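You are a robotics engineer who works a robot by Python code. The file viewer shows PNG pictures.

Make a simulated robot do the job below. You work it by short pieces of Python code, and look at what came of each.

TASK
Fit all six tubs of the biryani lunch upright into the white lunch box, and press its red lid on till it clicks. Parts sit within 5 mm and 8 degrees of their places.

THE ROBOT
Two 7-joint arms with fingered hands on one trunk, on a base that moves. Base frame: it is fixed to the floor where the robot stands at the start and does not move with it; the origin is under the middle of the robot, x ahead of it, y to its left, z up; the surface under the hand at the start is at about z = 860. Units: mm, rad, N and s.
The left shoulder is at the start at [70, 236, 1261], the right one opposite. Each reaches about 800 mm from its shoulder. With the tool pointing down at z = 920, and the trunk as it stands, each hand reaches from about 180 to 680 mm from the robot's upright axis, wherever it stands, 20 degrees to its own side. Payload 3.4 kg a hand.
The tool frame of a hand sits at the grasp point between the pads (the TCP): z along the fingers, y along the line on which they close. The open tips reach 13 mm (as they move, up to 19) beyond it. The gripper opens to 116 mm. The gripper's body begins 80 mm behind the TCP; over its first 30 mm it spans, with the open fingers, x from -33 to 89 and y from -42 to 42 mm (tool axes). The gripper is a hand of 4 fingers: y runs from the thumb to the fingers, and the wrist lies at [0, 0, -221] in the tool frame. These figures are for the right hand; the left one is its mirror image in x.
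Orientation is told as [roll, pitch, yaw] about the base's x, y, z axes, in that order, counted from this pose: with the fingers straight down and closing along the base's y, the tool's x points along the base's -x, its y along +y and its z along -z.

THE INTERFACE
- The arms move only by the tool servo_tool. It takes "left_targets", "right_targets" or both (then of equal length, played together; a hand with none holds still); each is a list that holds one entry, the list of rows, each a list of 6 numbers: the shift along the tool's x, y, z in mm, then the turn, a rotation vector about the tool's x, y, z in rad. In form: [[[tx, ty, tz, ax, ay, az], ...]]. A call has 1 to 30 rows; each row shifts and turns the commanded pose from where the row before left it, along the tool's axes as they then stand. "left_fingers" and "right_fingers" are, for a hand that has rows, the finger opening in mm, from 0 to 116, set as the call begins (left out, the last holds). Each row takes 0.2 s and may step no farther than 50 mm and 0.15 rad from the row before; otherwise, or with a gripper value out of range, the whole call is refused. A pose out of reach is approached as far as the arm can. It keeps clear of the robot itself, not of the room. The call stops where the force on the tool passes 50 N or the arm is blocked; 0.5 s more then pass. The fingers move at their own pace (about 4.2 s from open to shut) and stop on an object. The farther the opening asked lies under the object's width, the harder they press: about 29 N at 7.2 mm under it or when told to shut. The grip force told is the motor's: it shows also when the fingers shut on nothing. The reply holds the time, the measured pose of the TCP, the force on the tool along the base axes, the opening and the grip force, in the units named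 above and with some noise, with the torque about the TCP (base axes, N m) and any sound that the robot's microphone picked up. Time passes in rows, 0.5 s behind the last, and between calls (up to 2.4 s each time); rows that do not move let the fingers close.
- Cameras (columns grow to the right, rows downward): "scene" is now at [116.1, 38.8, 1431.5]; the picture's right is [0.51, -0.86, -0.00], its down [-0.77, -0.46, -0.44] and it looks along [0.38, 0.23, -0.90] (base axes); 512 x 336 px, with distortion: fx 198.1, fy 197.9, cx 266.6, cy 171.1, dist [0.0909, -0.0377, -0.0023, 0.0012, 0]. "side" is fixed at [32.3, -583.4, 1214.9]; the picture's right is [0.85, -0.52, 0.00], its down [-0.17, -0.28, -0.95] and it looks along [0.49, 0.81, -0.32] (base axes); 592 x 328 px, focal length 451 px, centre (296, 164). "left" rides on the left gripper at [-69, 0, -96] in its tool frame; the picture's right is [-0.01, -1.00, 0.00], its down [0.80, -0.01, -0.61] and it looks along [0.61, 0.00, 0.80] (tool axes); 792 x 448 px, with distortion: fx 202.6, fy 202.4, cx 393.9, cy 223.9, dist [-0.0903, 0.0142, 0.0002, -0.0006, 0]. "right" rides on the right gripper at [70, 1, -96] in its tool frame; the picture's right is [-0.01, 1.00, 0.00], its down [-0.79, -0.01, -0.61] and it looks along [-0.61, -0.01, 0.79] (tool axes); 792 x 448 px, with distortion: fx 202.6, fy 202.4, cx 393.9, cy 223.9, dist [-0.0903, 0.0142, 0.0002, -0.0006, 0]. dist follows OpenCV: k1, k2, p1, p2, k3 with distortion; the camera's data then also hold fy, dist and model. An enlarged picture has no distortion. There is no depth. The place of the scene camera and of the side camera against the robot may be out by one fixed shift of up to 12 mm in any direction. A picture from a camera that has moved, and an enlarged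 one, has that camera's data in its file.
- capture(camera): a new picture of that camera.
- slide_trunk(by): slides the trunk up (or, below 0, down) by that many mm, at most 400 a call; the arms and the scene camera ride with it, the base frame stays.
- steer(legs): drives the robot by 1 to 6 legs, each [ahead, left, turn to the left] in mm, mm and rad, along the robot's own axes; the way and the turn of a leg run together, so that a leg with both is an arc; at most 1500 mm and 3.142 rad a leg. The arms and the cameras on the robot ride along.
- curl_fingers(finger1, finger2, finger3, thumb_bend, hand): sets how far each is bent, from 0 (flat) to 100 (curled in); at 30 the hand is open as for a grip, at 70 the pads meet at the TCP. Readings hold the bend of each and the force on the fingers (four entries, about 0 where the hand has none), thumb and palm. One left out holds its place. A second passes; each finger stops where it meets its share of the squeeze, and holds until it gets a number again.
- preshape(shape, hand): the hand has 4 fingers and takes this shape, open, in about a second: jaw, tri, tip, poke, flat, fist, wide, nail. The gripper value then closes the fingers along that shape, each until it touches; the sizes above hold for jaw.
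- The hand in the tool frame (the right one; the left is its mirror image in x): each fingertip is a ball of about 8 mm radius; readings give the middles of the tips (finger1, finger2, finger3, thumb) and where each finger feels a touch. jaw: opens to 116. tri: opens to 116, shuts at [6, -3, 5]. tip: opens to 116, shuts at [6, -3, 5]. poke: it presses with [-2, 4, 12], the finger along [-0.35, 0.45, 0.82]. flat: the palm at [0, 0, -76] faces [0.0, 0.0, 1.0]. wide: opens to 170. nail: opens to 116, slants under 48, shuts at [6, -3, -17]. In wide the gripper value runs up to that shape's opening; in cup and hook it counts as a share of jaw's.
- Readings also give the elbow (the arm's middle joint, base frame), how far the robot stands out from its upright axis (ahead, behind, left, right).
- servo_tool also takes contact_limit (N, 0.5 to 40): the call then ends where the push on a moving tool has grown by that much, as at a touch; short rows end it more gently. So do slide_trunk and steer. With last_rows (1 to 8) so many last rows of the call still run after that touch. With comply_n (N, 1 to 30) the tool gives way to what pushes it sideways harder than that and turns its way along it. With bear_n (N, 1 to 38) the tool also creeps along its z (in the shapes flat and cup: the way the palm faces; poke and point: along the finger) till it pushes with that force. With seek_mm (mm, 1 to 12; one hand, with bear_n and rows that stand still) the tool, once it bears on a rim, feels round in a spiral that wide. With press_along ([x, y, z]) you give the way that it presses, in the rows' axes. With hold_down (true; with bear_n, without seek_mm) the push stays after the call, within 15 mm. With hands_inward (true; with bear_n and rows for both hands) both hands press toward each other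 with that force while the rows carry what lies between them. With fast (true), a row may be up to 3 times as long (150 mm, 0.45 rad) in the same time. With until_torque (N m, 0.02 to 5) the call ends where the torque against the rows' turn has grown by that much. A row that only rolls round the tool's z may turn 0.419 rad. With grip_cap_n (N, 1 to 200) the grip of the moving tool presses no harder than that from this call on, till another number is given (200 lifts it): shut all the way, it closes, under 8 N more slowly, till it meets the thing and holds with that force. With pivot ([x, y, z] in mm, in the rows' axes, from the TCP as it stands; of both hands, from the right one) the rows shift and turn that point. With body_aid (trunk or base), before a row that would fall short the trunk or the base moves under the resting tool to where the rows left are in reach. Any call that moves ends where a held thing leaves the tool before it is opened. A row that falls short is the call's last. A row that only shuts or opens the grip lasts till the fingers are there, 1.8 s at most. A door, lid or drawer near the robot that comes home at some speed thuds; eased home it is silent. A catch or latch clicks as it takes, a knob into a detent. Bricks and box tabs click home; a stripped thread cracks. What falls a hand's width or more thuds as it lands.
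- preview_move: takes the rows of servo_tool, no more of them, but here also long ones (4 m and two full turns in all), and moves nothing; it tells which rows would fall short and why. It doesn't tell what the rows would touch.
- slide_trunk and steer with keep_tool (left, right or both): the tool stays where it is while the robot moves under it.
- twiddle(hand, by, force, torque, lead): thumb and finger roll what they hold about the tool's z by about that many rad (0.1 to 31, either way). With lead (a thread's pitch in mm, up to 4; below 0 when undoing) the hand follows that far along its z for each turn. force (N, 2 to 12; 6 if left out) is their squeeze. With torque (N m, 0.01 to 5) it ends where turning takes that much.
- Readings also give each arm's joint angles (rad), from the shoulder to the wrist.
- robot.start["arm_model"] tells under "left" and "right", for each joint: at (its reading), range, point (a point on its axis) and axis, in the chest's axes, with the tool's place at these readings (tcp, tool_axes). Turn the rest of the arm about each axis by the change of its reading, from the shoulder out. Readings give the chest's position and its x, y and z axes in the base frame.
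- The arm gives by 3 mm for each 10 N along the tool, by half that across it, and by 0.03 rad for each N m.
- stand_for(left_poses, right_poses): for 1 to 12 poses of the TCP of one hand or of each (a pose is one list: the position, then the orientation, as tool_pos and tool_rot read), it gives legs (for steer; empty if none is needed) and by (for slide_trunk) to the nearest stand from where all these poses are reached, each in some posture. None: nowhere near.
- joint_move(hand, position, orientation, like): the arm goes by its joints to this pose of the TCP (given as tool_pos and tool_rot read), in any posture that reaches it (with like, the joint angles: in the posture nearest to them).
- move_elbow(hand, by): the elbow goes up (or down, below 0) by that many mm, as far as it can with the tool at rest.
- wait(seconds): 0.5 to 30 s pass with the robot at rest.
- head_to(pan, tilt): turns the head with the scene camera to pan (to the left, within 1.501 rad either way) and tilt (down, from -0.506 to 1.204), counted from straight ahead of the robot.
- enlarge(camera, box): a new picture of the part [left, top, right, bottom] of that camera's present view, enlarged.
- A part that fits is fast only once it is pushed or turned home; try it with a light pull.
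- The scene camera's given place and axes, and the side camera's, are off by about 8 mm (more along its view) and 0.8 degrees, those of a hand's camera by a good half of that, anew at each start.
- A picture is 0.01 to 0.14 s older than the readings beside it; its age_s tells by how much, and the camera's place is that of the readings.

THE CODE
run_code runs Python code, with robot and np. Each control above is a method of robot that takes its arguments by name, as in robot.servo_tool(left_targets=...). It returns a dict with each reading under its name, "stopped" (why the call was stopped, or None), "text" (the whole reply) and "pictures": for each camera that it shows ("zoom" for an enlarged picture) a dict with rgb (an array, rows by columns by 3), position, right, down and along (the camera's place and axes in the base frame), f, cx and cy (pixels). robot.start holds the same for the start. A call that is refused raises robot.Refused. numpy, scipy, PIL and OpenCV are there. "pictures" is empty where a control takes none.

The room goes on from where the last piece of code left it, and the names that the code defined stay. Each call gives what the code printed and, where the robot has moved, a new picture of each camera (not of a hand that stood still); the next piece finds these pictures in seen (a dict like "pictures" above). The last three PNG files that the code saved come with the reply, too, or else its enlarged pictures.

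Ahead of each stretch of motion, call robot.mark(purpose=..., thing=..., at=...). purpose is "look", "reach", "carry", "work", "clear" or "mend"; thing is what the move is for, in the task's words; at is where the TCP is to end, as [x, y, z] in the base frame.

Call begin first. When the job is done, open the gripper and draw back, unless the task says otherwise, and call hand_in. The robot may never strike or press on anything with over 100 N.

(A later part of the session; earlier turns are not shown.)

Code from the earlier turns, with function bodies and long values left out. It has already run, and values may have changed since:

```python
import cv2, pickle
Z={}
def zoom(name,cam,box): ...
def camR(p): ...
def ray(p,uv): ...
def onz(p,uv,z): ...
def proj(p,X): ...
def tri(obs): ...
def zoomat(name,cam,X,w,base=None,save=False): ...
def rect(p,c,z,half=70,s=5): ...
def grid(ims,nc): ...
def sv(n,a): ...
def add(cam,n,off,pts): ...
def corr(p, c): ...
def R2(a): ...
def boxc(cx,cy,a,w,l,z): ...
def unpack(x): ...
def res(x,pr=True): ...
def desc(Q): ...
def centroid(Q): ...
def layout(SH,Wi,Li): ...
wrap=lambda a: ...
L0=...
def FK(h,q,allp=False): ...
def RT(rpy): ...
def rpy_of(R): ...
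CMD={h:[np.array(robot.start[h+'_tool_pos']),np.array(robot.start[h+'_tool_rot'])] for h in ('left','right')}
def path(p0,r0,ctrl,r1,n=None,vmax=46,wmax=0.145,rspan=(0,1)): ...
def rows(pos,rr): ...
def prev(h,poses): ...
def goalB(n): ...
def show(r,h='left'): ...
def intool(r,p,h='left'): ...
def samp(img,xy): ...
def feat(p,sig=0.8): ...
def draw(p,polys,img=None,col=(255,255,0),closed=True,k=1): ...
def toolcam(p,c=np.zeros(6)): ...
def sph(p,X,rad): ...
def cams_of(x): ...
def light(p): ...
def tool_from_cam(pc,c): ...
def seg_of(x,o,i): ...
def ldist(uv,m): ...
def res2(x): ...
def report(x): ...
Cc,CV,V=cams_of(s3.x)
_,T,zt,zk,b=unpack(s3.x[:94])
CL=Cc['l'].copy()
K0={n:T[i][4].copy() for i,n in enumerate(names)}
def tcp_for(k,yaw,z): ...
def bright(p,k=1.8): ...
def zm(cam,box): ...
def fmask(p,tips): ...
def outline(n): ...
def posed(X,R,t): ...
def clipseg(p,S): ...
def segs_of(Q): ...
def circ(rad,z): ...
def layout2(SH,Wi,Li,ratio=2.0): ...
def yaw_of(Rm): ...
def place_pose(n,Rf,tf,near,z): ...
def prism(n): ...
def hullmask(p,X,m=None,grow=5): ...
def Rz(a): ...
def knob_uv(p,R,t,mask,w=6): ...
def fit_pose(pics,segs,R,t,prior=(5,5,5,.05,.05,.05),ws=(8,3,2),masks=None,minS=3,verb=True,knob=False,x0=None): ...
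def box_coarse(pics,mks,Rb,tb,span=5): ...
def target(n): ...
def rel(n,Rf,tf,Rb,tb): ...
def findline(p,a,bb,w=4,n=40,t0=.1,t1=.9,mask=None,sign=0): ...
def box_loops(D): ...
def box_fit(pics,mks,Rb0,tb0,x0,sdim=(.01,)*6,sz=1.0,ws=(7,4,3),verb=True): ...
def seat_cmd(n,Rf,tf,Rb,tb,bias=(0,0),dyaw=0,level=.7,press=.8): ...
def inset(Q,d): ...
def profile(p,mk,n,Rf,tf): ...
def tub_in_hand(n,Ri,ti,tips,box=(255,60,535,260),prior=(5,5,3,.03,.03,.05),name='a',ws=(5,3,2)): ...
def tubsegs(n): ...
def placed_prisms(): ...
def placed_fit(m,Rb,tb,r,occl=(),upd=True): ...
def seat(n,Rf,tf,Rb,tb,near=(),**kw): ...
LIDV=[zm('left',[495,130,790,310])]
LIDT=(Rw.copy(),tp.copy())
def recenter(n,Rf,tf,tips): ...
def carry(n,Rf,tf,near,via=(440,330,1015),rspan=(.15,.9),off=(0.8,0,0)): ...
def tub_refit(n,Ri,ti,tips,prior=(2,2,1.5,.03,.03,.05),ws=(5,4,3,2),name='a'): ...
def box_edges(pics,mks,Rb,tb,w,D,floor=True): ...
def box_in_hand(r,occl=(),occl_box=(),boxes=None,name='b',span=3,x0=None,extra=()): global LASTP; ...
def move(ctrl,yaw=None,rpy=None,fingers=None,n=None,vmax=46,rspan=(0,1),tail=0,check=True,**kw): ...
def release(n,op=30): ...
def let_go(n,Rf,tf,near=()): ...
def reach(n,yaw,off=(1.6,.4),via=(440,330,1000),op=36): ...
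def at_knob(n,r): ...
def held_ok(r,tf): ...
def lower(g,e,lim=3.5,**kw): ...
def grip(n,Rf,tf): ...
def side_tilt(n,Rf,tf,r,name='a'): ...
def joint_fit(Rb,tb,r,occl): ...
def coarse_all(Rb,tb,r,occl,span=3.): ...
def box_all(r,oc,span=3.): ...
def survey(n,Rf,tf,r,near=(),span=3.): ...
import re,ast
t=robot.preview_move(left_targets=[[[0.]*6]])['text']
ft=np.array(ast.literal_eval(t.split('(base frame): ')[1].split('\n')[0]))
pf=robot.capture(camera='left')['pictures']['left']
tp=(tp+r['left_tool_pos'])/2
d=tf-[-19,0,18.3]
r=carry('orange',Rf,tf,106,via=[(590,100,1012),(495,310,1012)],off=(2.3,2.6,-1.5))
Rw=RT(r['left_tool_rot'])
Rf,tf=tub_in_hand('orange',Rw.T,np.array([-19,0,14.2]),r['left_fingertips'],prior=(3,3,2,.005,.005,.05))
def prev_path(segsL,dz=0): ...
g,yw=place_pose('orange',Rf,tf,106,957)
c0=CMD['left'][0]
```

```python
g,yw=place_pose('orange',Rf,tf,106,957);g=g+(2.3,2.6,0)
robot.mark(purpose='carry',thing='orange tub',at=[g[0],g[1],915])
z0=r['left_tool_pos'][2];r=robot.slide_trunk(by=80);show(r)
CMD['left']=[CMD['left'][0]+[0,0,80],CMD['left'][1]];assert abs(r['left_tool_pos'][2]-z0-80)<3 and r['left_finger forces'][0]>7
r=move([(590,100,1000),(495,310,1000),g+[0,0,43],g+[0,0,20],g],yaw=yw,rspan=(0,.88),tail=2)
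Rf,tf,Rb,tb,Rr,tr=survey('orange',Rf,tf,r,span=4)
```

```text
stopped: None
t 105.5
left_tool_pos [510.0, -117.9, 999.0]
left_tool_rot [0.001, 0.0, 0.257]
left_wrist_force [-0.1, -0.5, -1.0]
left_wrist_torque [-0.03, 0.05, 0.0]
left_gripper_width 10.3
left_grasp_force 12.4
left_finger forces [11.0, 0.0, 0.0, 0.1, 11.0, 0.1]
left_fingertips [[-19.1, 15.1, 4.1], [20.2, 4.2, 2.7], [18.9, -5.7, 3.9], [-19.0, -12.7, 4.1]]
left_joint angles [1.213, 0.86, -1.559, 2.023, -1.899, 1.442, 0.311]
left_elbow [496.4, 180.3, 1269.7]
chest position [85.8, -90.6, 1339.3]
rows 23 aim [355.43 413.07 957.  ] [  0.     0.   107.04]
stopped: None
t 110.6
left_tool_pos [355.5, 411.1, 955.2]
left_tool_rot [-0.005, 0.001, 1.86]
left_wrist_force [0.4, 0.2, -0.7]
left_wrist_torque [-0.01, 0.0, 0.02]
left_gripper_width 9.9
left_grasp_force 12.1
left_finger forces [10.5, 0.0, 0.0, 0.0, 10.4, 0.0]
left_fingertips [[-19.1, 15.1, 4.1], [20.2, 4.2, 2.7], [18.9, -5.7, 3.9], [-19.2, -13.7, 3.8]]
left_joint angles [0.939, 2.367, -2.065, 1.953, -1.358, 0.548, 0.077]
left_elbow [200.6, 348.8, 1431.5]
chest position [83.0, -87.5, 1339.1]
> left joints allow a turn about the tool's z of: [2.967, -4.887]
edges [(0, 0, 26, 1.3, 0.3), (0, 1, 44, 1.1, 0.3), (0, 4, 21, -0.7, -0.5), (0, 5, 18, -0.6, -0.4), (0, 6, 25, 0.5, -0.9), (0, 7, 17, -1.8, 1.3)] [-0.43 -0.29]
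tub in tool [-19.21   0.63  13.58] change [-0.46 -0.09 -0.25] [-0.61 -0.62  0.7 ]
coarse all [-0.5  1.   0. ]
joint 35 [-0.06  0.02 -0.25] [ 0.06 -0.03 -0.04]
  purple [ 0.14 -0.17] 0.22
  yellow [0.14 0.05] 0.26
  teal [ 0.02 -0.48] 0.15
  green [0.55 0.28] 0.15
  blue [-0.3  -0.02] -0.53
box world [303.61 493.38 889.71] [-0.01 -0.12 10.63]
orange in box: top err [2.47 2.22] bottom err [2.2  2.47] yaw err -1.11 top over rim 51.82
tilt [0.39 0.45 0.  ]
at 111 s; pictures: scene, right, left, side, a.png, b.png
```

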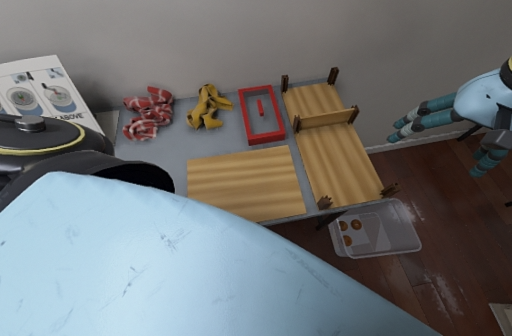

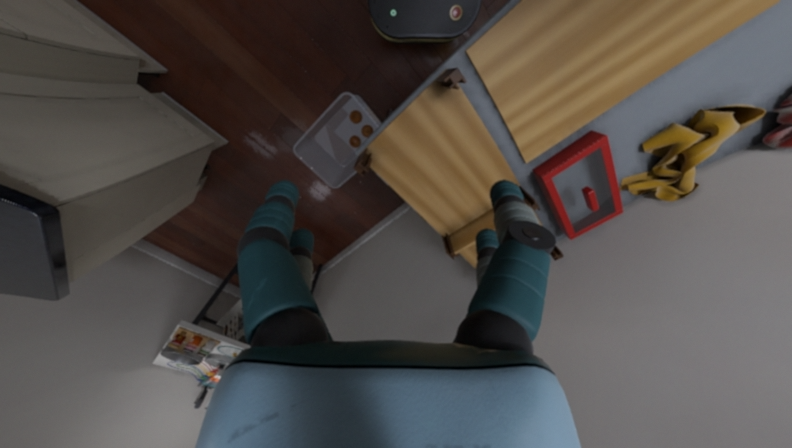

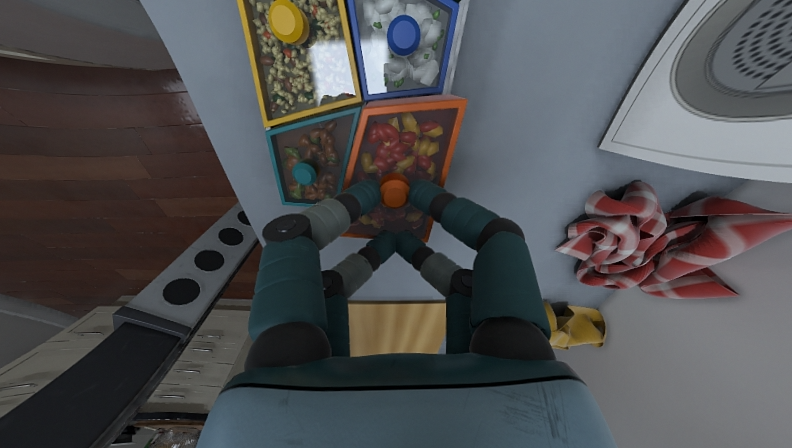

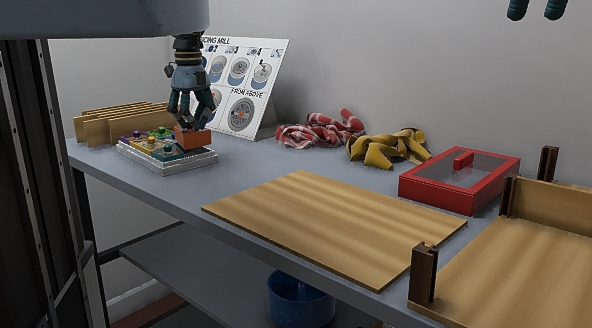

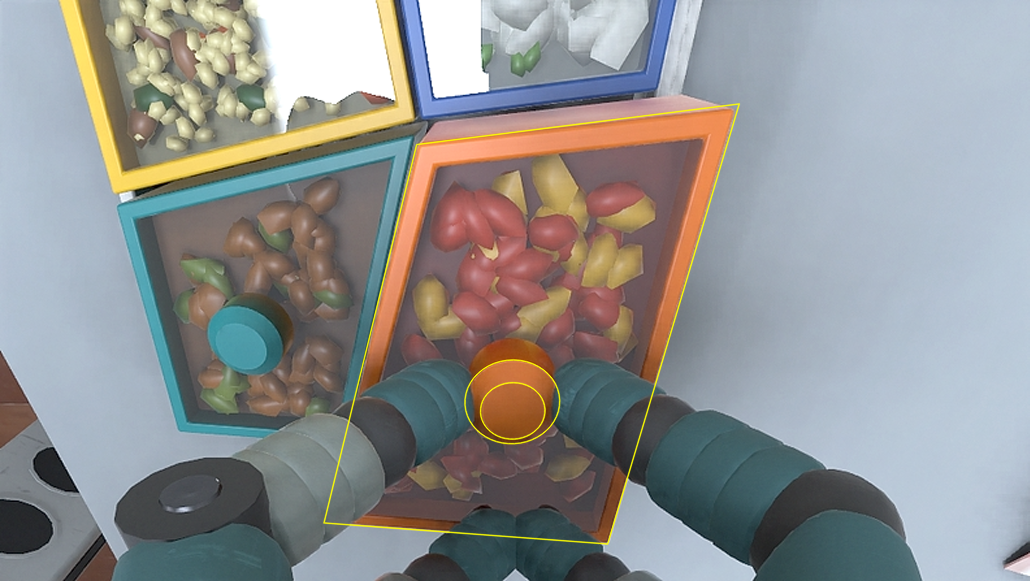

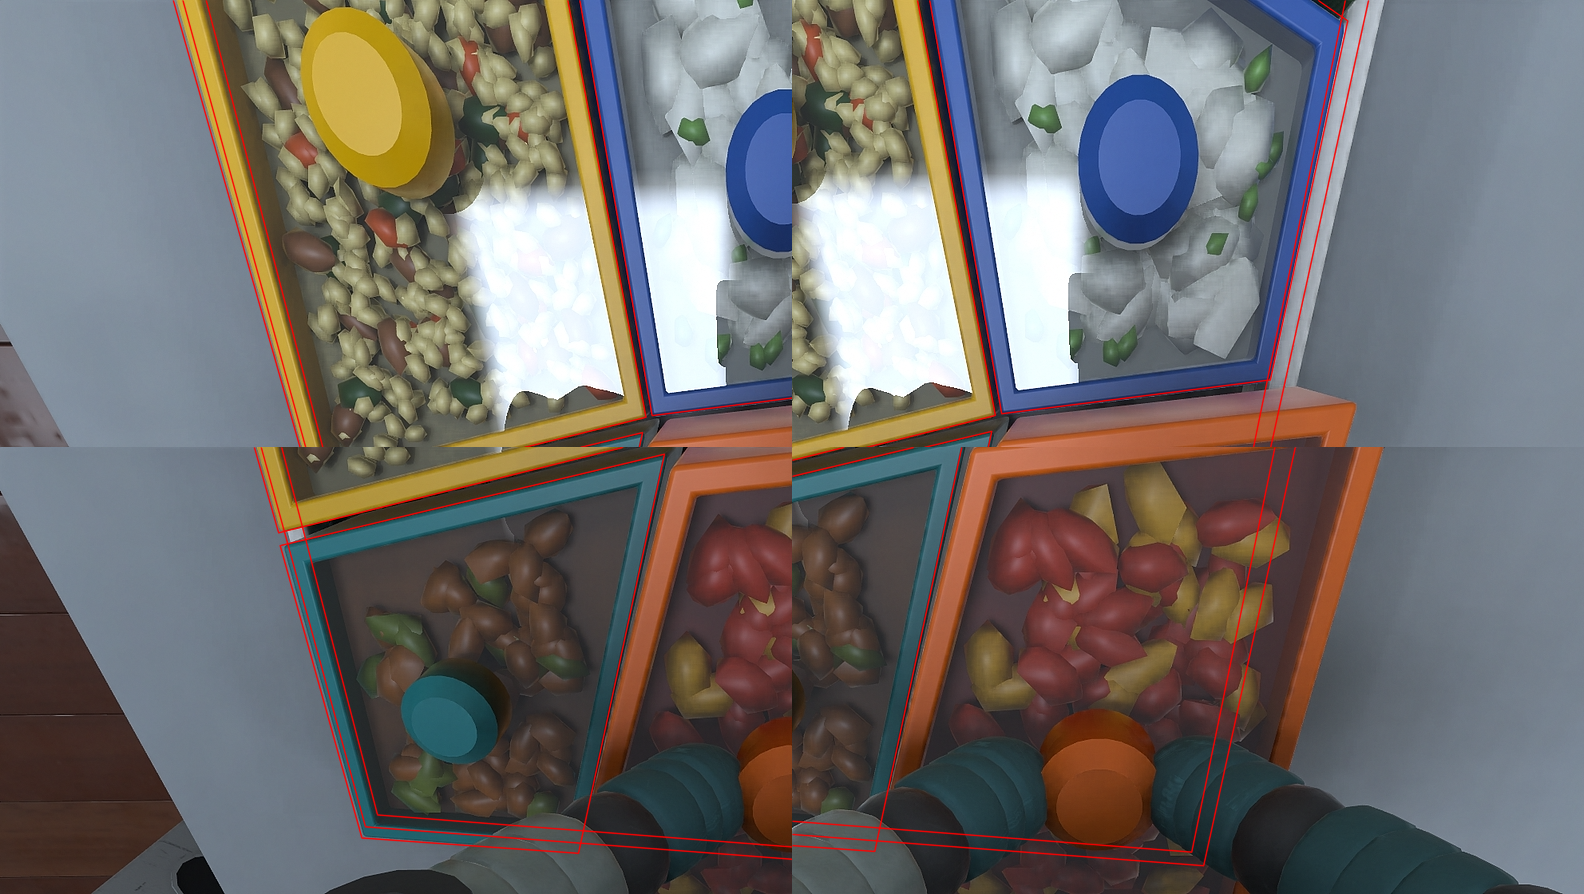

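```python
Rw=RT(r['left_tool_rot']);Ri=Rw.T@Rz(yaw_of(Rw@Rf))
Rf,tf=tub_in_hand('orange',Ri,np.array([-18.75,.72,13.82]),r['left_fingertips'],prior=(3,3,1,.012,.012,.05),name='k');Rr,tr=rel('orange',Rf,tf,Rb,tb)
Rf,tf=tub_refit('orange',Rf,tf,r['left_fingertips'],prior=(2,2,1,.012,.012,.05),ws=(4,3,2));Rr,tr=rel('orange',Rf,tf,Rb,tb)
```

```text
edges [(0, 0, 25, 0.7, 0.6), (0, 1, 45, 0.8, 0.3), (0, 4, 21, -1.0, -0.2), (0, 5, 13, -0.5, -0.5), (0, 6, 25, 0.1, -0.4)] [-0.29 -0.1 ]
tool by camera [352.14 414.53 956.02] [ -0.25  -0.07 106.68] 
tub in tool [-19.2    0.63  13.63] world [346.08 432.78 942.42] [ 0.62 -0.58 90.03] change [-0.45 -0.09 -0.19] [-0.39 -0.61 -0.2 ]
orange in box: top err [2.47 2.22] bottom err [2.13 2.57] yaw err -0.91 top over rim 51.77
edges [(0, 0, 25, 0.8, 0.4), (0, 1, 42, 0.4, 0.6), (0, 4, 20, -1.4, -0.1), (0, 5, 17, -0.8, -0.4), (0, 6, 24, 0.3, -0.4)] [-0.09  0.04]
tub in tool [-19.22   0.61  13.54] change [-0.02 -0.02 -0.09] [-0.08 -0.12 -0.06]
orange in box: top err [2.49 2.24] bottom err [2.08 2.66] yaw err -0.85 top over rim 51.86
at 111 s; pictures: k.png, a.png
```

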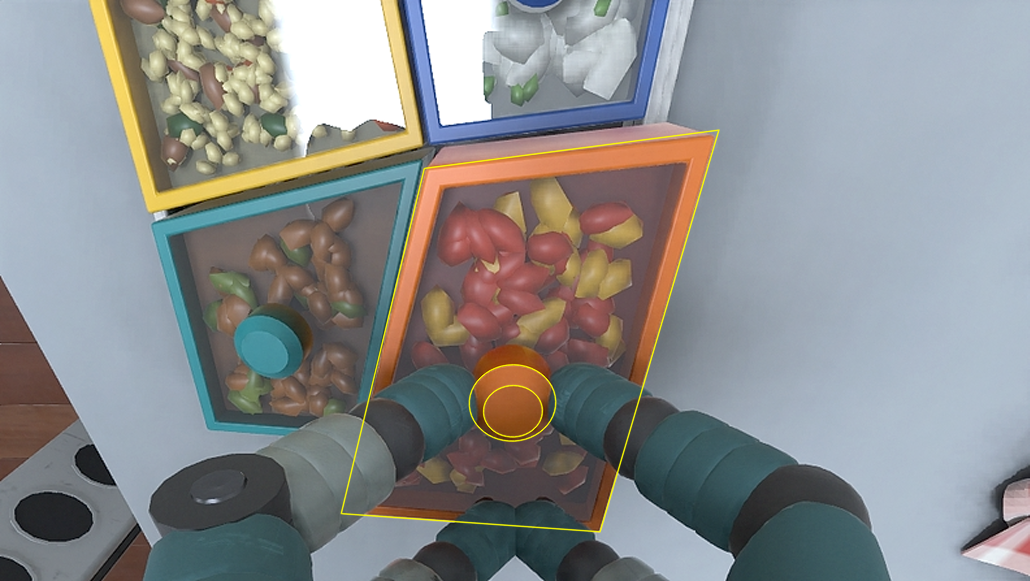

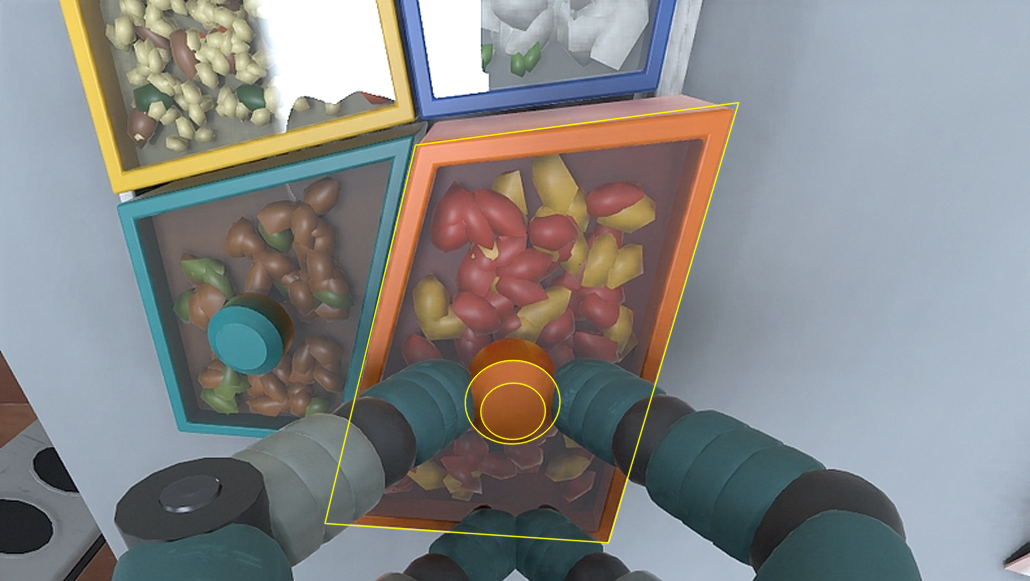

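```python
g,e=seat_cmd('orange',Rf,Rf@np.zeros(3)+tf,Rb,tb,bias=(-.2,.2),level=0,press=.5);print(g-CMD['left'][0],np.degrees(e))
robot.mark(purpose='carry',thing='orange tub',at=g.tolist())
r=move([[g[0],g[1],CMD['left'][0][2]-3]],rpy=e,n=3,tail=1)
Rf,tf,Rb,tb,Rr,tr=survey('orange',Rf,tf,r)
p=toolcam(zm('left',(290,75,500,250)),CL);profile(p,fmask(p,r['left_fingertips']),'orange',Rf,tf)
sv('c',cv2.resize(bright(zoomat('tmp','side',[335,425,905],99),1.4)['rgb'],None,fx=2,fy=2))
```

```text
[ -1.64  -2.66 -41.36] [ -0.01  -0.01 107.89]
rows 4 aim [353.79 410.4  954.  ] [ -0.01  -0.01 107.89]
stopped: None
t 111.5
left_tool_pos [354.2, 409.6, 953.5]
left_tool_rot [-0.002, 0.001, 1.875]
left_wrist_force [0.0, 0.4, -1.1]
left_wrist_torque [-0.03, -0.02, -0.02]
left_gripper_width 9.9
left_grasp_force 12.1
left_finger forces [10.5, 0.0, 0.0, 0.0, 10.5, 0.1]
left_fingertips [[-19.1, 15.1, 4.1], [20.2, 4.2, 2.7], [18.9, -5.7, 3.9], [-19.2, -13.7, 3.8]]
left_joint angles [0.932, 2.36, -2.072, 1.96, -1.363, 0.536, 0.103]
left_elbow [200.2, 351.5, 1435.4]
chest position [82.9, -87.7, 1339.1]
> left joints allow a turn about the tool's z of: [3.142, -4.887]
edges [(0, 0, 25, 0.7, 0.3), (0, 1, 46, 0.8, 0.3), (0, 2, 29, 0.4, 0.5), (0, 4, 20, -1.2, -0.1), (0, 5, 17, -0.7, -0.5), (0, 6, 24, -0.1, -1.0)] [0.03 0.08]
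tub in tool [-19.04   0.58  13.79] change [ 0.18 -0.03  0.25] [-0.07  0.11  0.09]
coarse all [-1.   -0.5  -0.75]
joint 34 [0.04 0.01 0.04] [ 0.01 -0.02  0.02]
  purple [ 0.14 -0.17] 0.22
  yellow [0.21 0.03] 0.21
  teal [ 0.17 -0.56] -0.06
  green [0.55 0.28] 0.15
  blue [-0.25  0.07] -0.59
box world [303.61 495.19 890.35] [ 0.04 -0.04 10.59]
orange in box: top err [ 0.31 -0.93] bottom err [-0.19 -0.63] yaw err -0.03 top over rim 49.37
tilt [ 0.49  0.83 -0.  ]
0 [(0.2, 19), (2.9, 5), (3.4, 16)]
1 [(-0.6, 3), (0.3, 22), (3.2, 3), (3.9, 7)]
2 [(-1.5, 13), (0.2, 27), (3.3, 20), (3.9, 17), (4.2, 16), (5.3, 3)]
3 [(-1.4, 4), (-0.1, 13), (0.6, 9), (3.7, 18)]
at 112 s; pictures: scene, left, side, a.png, b.png, c.png
```

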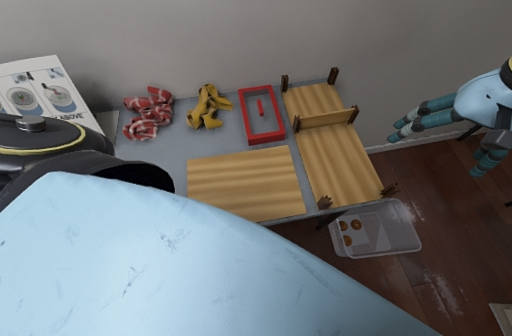

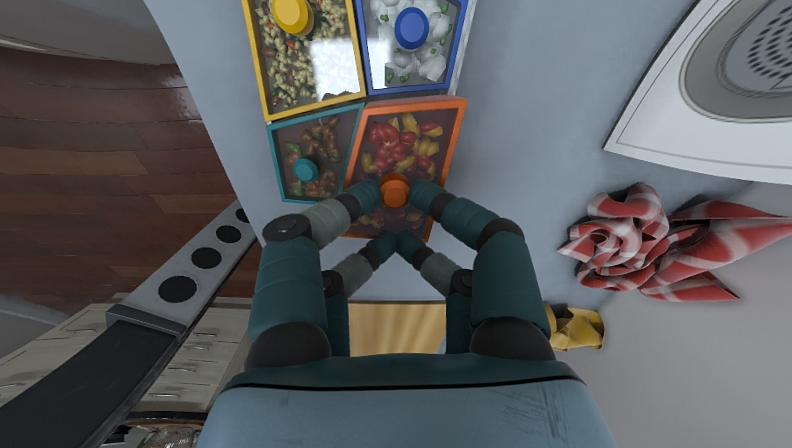

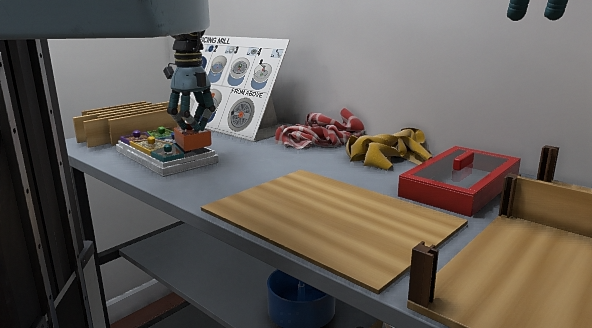

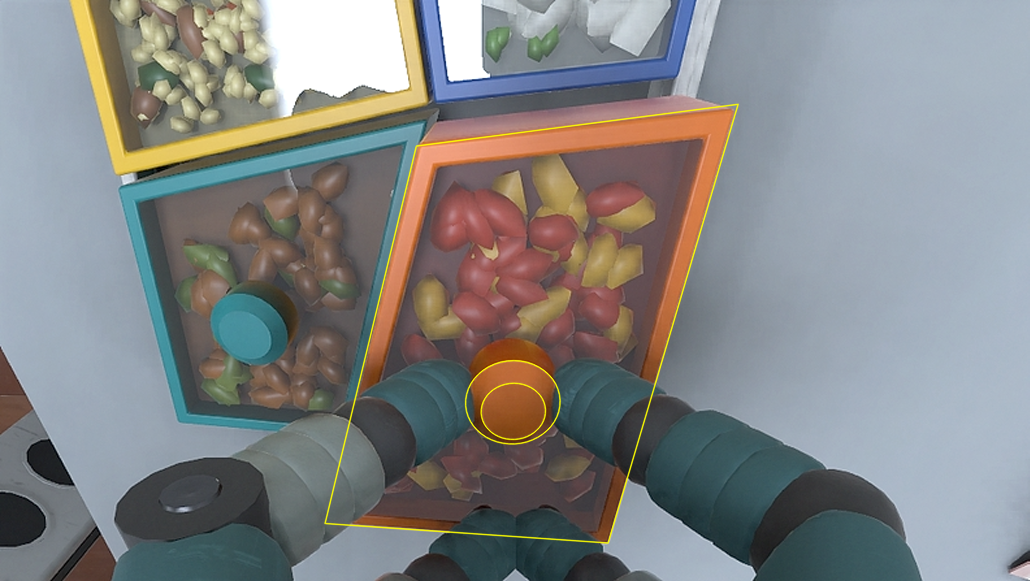

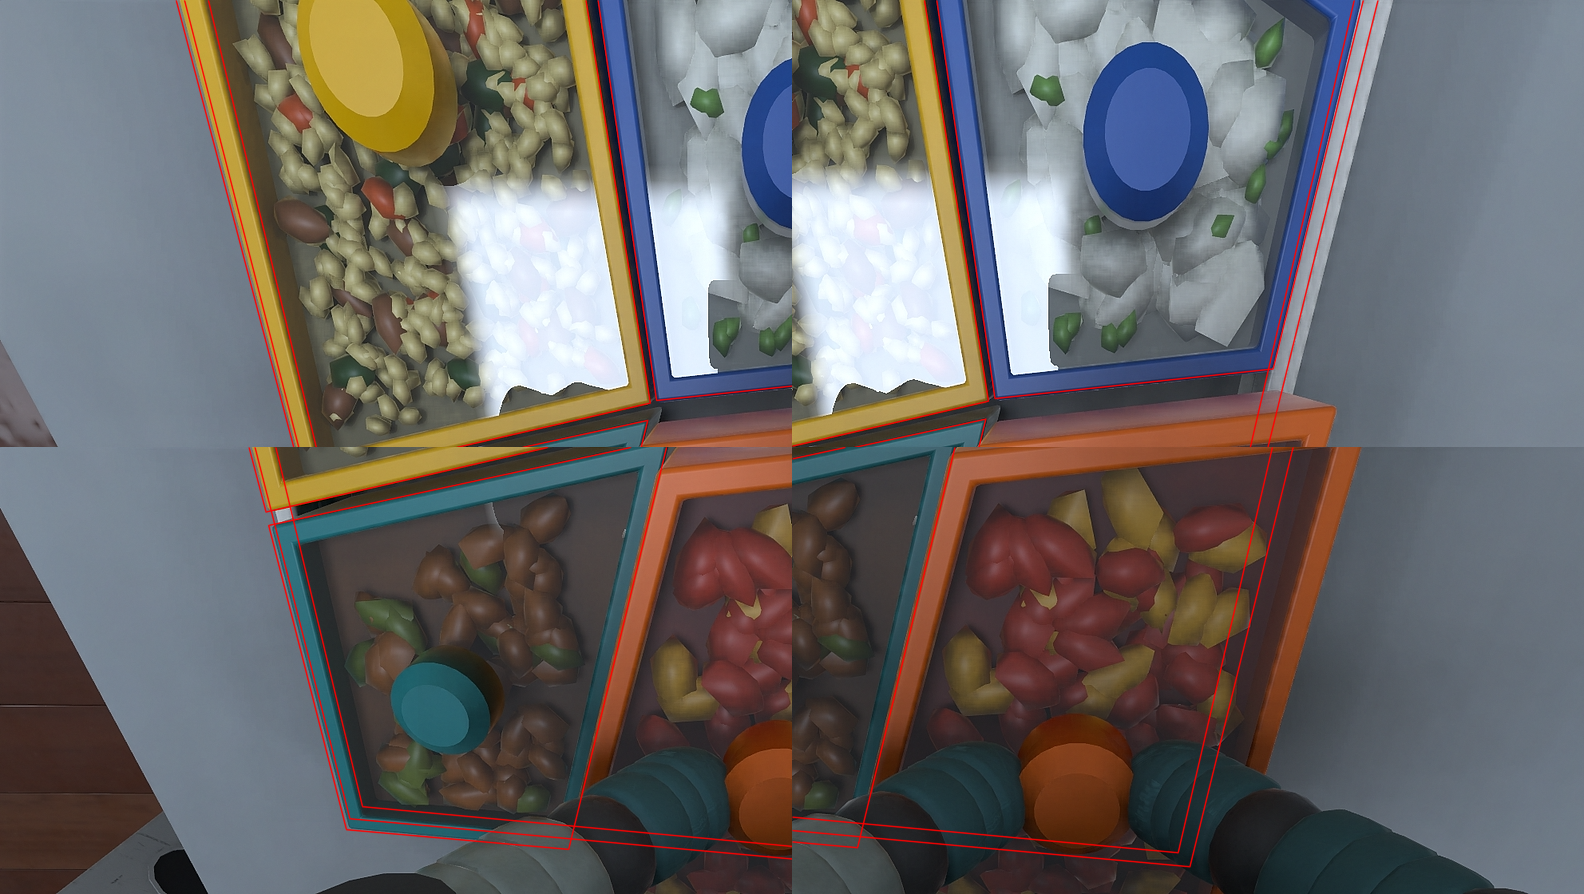

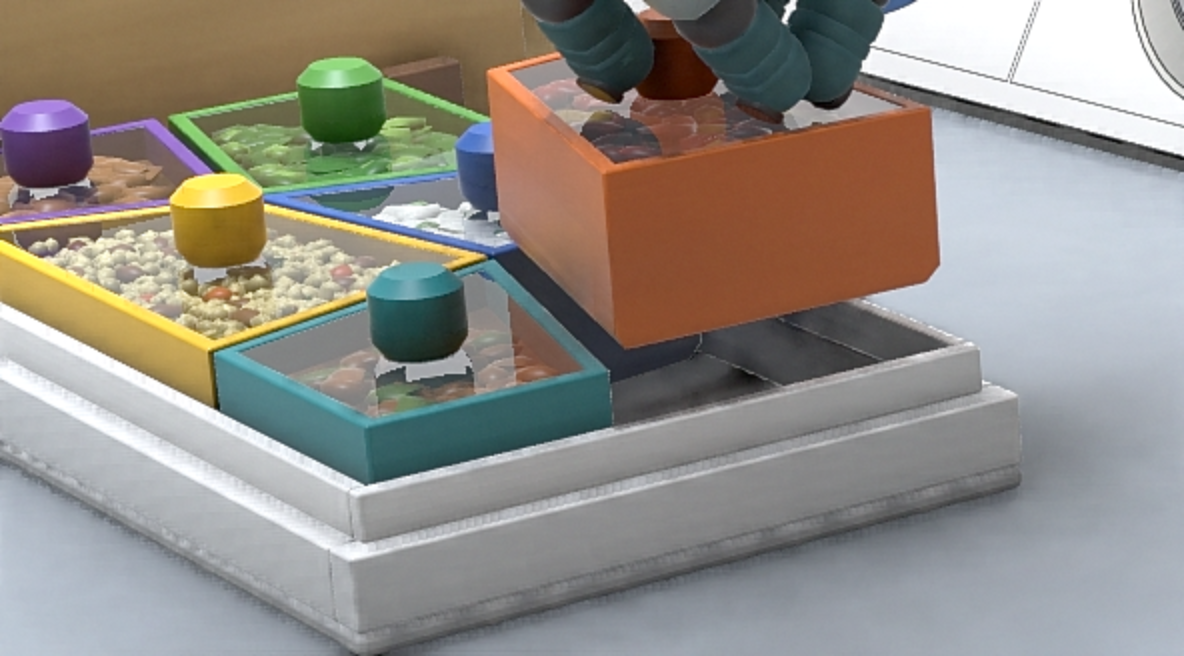

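```python
r,Rf,tf,Rb,tb,Rr,tr=seat('orange',Rf,tf,Rb,tb,bias=(-.25,.35),level=0,press=.4)
```

```text
[ -0.4    1.02 -38.77] [ -0.01  -0.01 107.92]
rows 12 aim [353.39 411.42 915.23] [ -0.01  -0.01 107.92]
stopped: None
t 114.3
left_tool_pos [353.8, 409.1, 915.2]
left_tool_rot [-0.002, 0.001, 1.875]
left_wrist_force [0.0, 0.4, 0.0]
left_wrist_torque [-0.01, -0.02, 0.0]
left_gripper_width 9.9
left_grasp_force 12.6
left_finger forces [10.6, 0.1, 0.1, 0.0, 10.8, 0.1]
left_fingertips [[-19.1, 15.1, 4.1], [20.2, 4.2, 2.7], [18.9, -5.7, 3.9], [-19.2, -13.7, 3.8]]
left_joint angles [0.967, 2.231, -2.183, 1.874, -1.381, 0.435, 0.14]
left_elbow [222.8, 354.0, 1412.7]
chest position [82.8, -87.6, 1339.2]
> left joints allow a turn about the tool's z of: [3.142, -4.887]
edges [(0, 0, 40, 0.7, 0.5), (0, 1, 37, 0.2, 0.6), (0, 2, 38, 0.7, 0.4), (0, 4, 19, -1.2, -0.3), (0, 5, 15, -0.6, -0.5), (0, 6, 23, -0.3, -1.0)] [-0.    0.09]
tub in tool [-19.01   0.55  13.72] change [ 0.03 -0.03 -0.07] [ 0.16  0.3  -0.03]
coarse all [ 1.    0.   -0.75]
joint 33 [ 0.04  0.05 -0.19] [-0.01 -0.02 -0.01]
  purple [ 0.14 -0.17] 0.22
  yellow [0.31 0.12] 0.2
  teal [ 0.34 -0.58] -0.06
  green [0.55 0.28] 0.15
  blue [-0.16  0.  ] -0.59
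box world [304.02 493.71 890.1 ] [ 0.01 -0.06 10.59]
orange in box: top err [-0.3   0.12] bottom err [-0.69  0.26] yaw err -0.0 top over rim 11.35
tilt [0.23 0.65 0.  ]
at 114 s; pictures: scene, left, side, a.png, b.png
```

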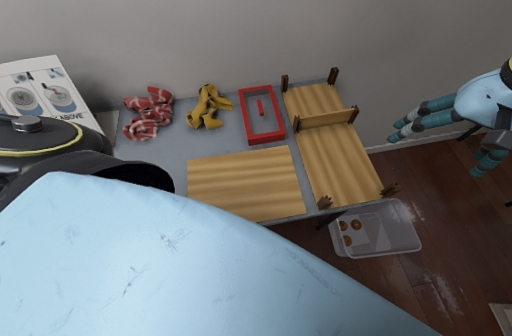

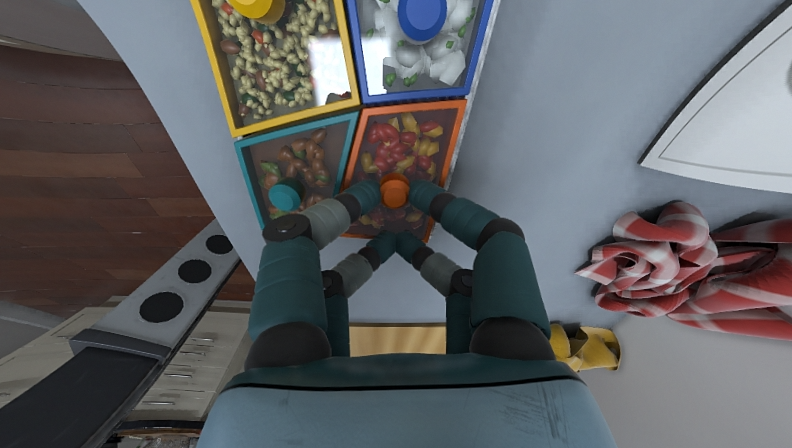

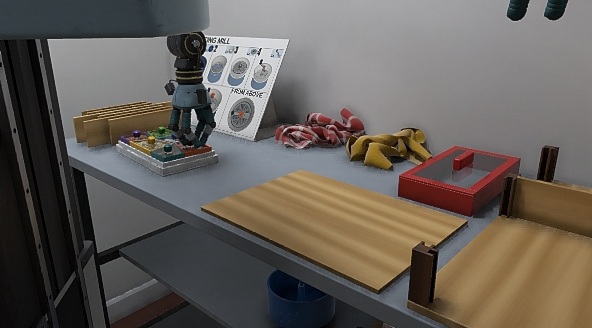

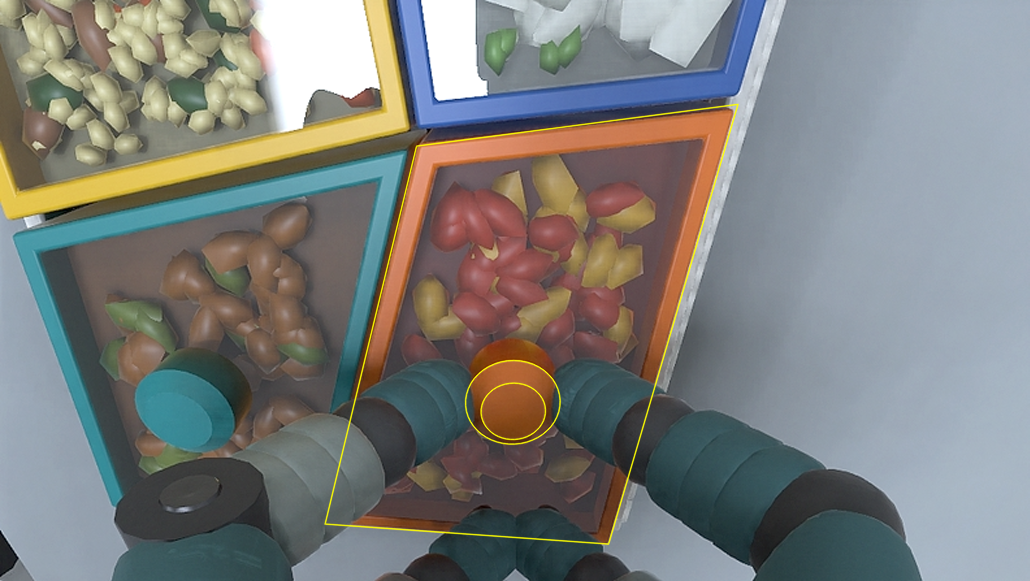

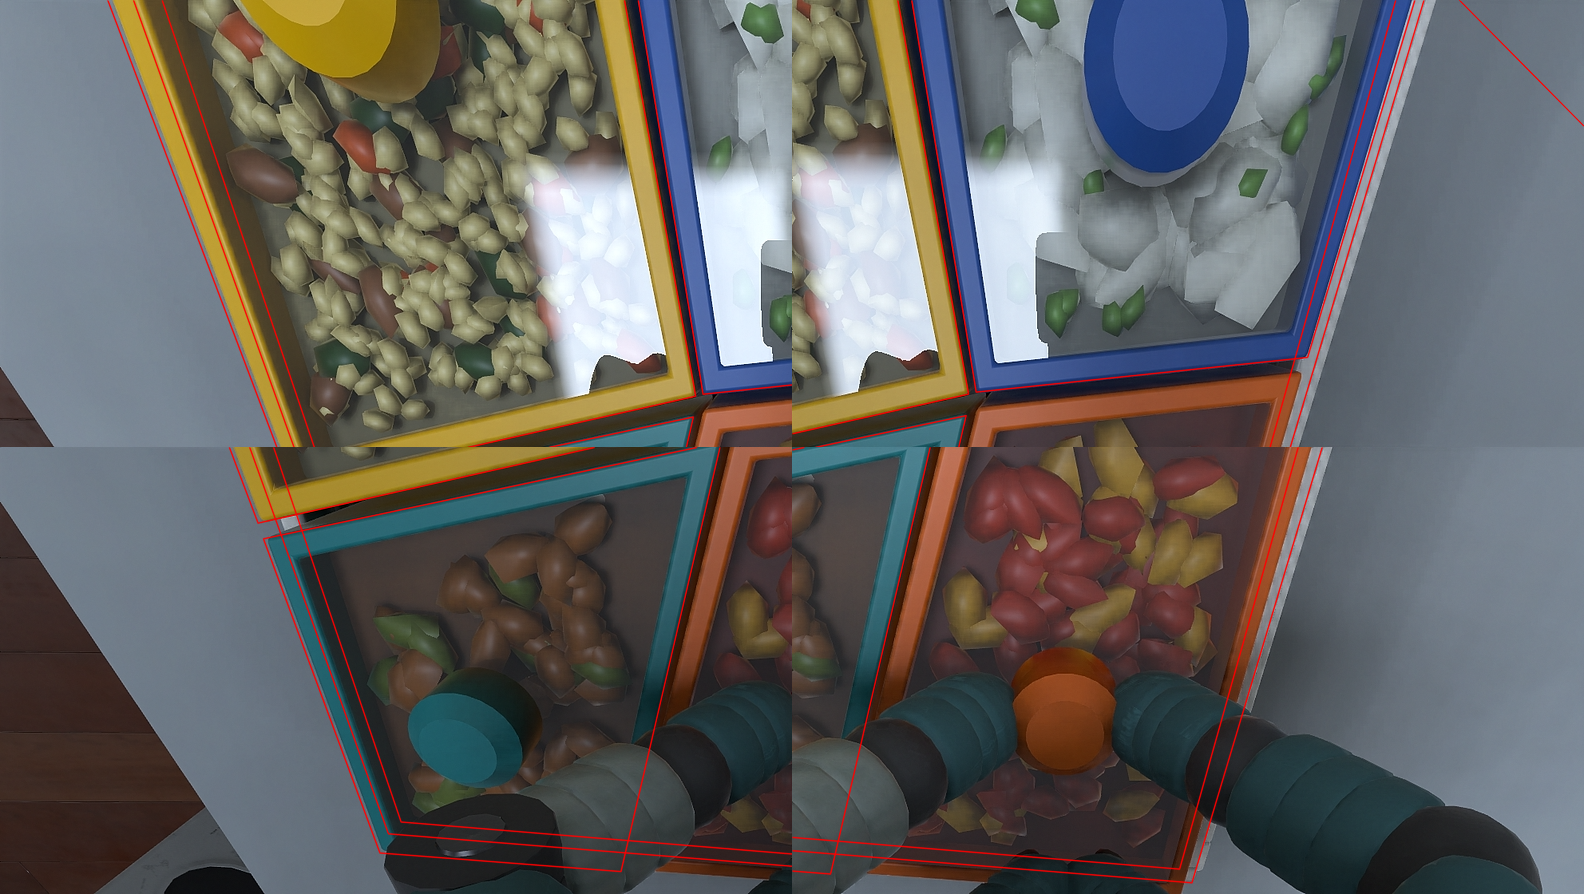

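```python
r,Rb,tb=let_go('orange',Rf,tf)
PN={c:robot.capture(camera=c)['pictures'][c] for c in ('scene','right','side')}
ls=corr(zoomat('tmp','scene',[757,-25,903],100,base=PN),Cc['s']);lr=corr(Z['r_lid'],CV['r']);lr2=corr(Z['r_h'],CV['r']);ld=corr(Z['d_lid'],Cc['d']);ld2=corr(Z['d_h'],Cc['d'])
ll=toolcam(LIDV[0],CL);Rw_,tp_=LIDT;ll['position']=Rw_@ll['position']+tp_
for k in ('right','down','along'): ll[k]=Rw_@ll[k]
LPICS=[ls,lr,lr2,ld,ld2,ll]
def rectL(l,w,z): return np.array([[l/2,w/2,z],[l/2,-w/2,z],[-l/2,-w/2,z],[-l/2,w/2,z]])
cs=np.array([tri([(p,L0[c][i]) for c,p in (('r',lr),('d',ld))])[0] for i in range(4)]);print(cs)
Lc=cs.mean(0);La=np.arctan2(*(cs[2]+cs[3]-cs[0]-cs[1])[[1,0]]);print(Lc,np.degrees(La))
def lid_loops(): return [rectL(256.7,143.1,0),rectL(256.7-36,143.1-36,0),rectL(256.7,143.1,-42),rectL(70,14,20),rectL(70,14,0)]
sv('a',grid([draw(bright(p,1.4),[posed(X,Rz(La),Lc) for X in lid_loops()]) for p in LPICS],2))
```

```text
released 116.1 31.8 [0.1, 0.0, 0.1, 0.0, 0.0, 0.0] [[-18.2, 22.6, 4.1], [18.9, 22.3, 3.7], [18.8, -22.9, 4.6], [-19.0, -22.7, 3.8]]
edges [(0, 0, 40, 0.7, 0.4), (0, 1, 40, 0.4, 0.7), (0, 2, 43, 0.7, 0.4), (0, 4, 20, -1.2, -0.3), (0, 5, 11, -0.9, -0.6), (0, 6, 25, -0.5, -1.2)] [-0.14  0.03]
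tub in tool [-19.11   1.39  14.45] change [-0.1   0.84 -0.56] [0.34 0.29 0.05]
coarse all [-0.5  0.   0. ]
joint 31 [-0.    0.06 -0.12] [ 0.09 -0.01 -0.  ]
  purple [ 0.14 -0.17] 0.22
  yellow [0.34 0.1 ] 0.15
  teal [ 0.37 -0.48] 0.02
  green [0.55 0.28] 0.15
  blue [-0.15 -0.07] -0.6
box world [303.33 494.94 889.62] [ 0.02 -0.16 10.63]
orange in box: top err [-0.34 -0.29] bottom err [-0.57 -0.3 ] yaw err -0.1 top over rim 11.45
tilt [-0.02  0.37 -0.  ]
[[ 654.74 -131.57  903.11]
 [ 613.01    5.13  902.88]
 [ 860.22   79.3   903.07]
 [ 900.51  -58.43  903.61]]
[757.12 -26.39 903.17] 16.63684188325116
at 116 s; pictures: scene, left, side, b.png, a.png
```

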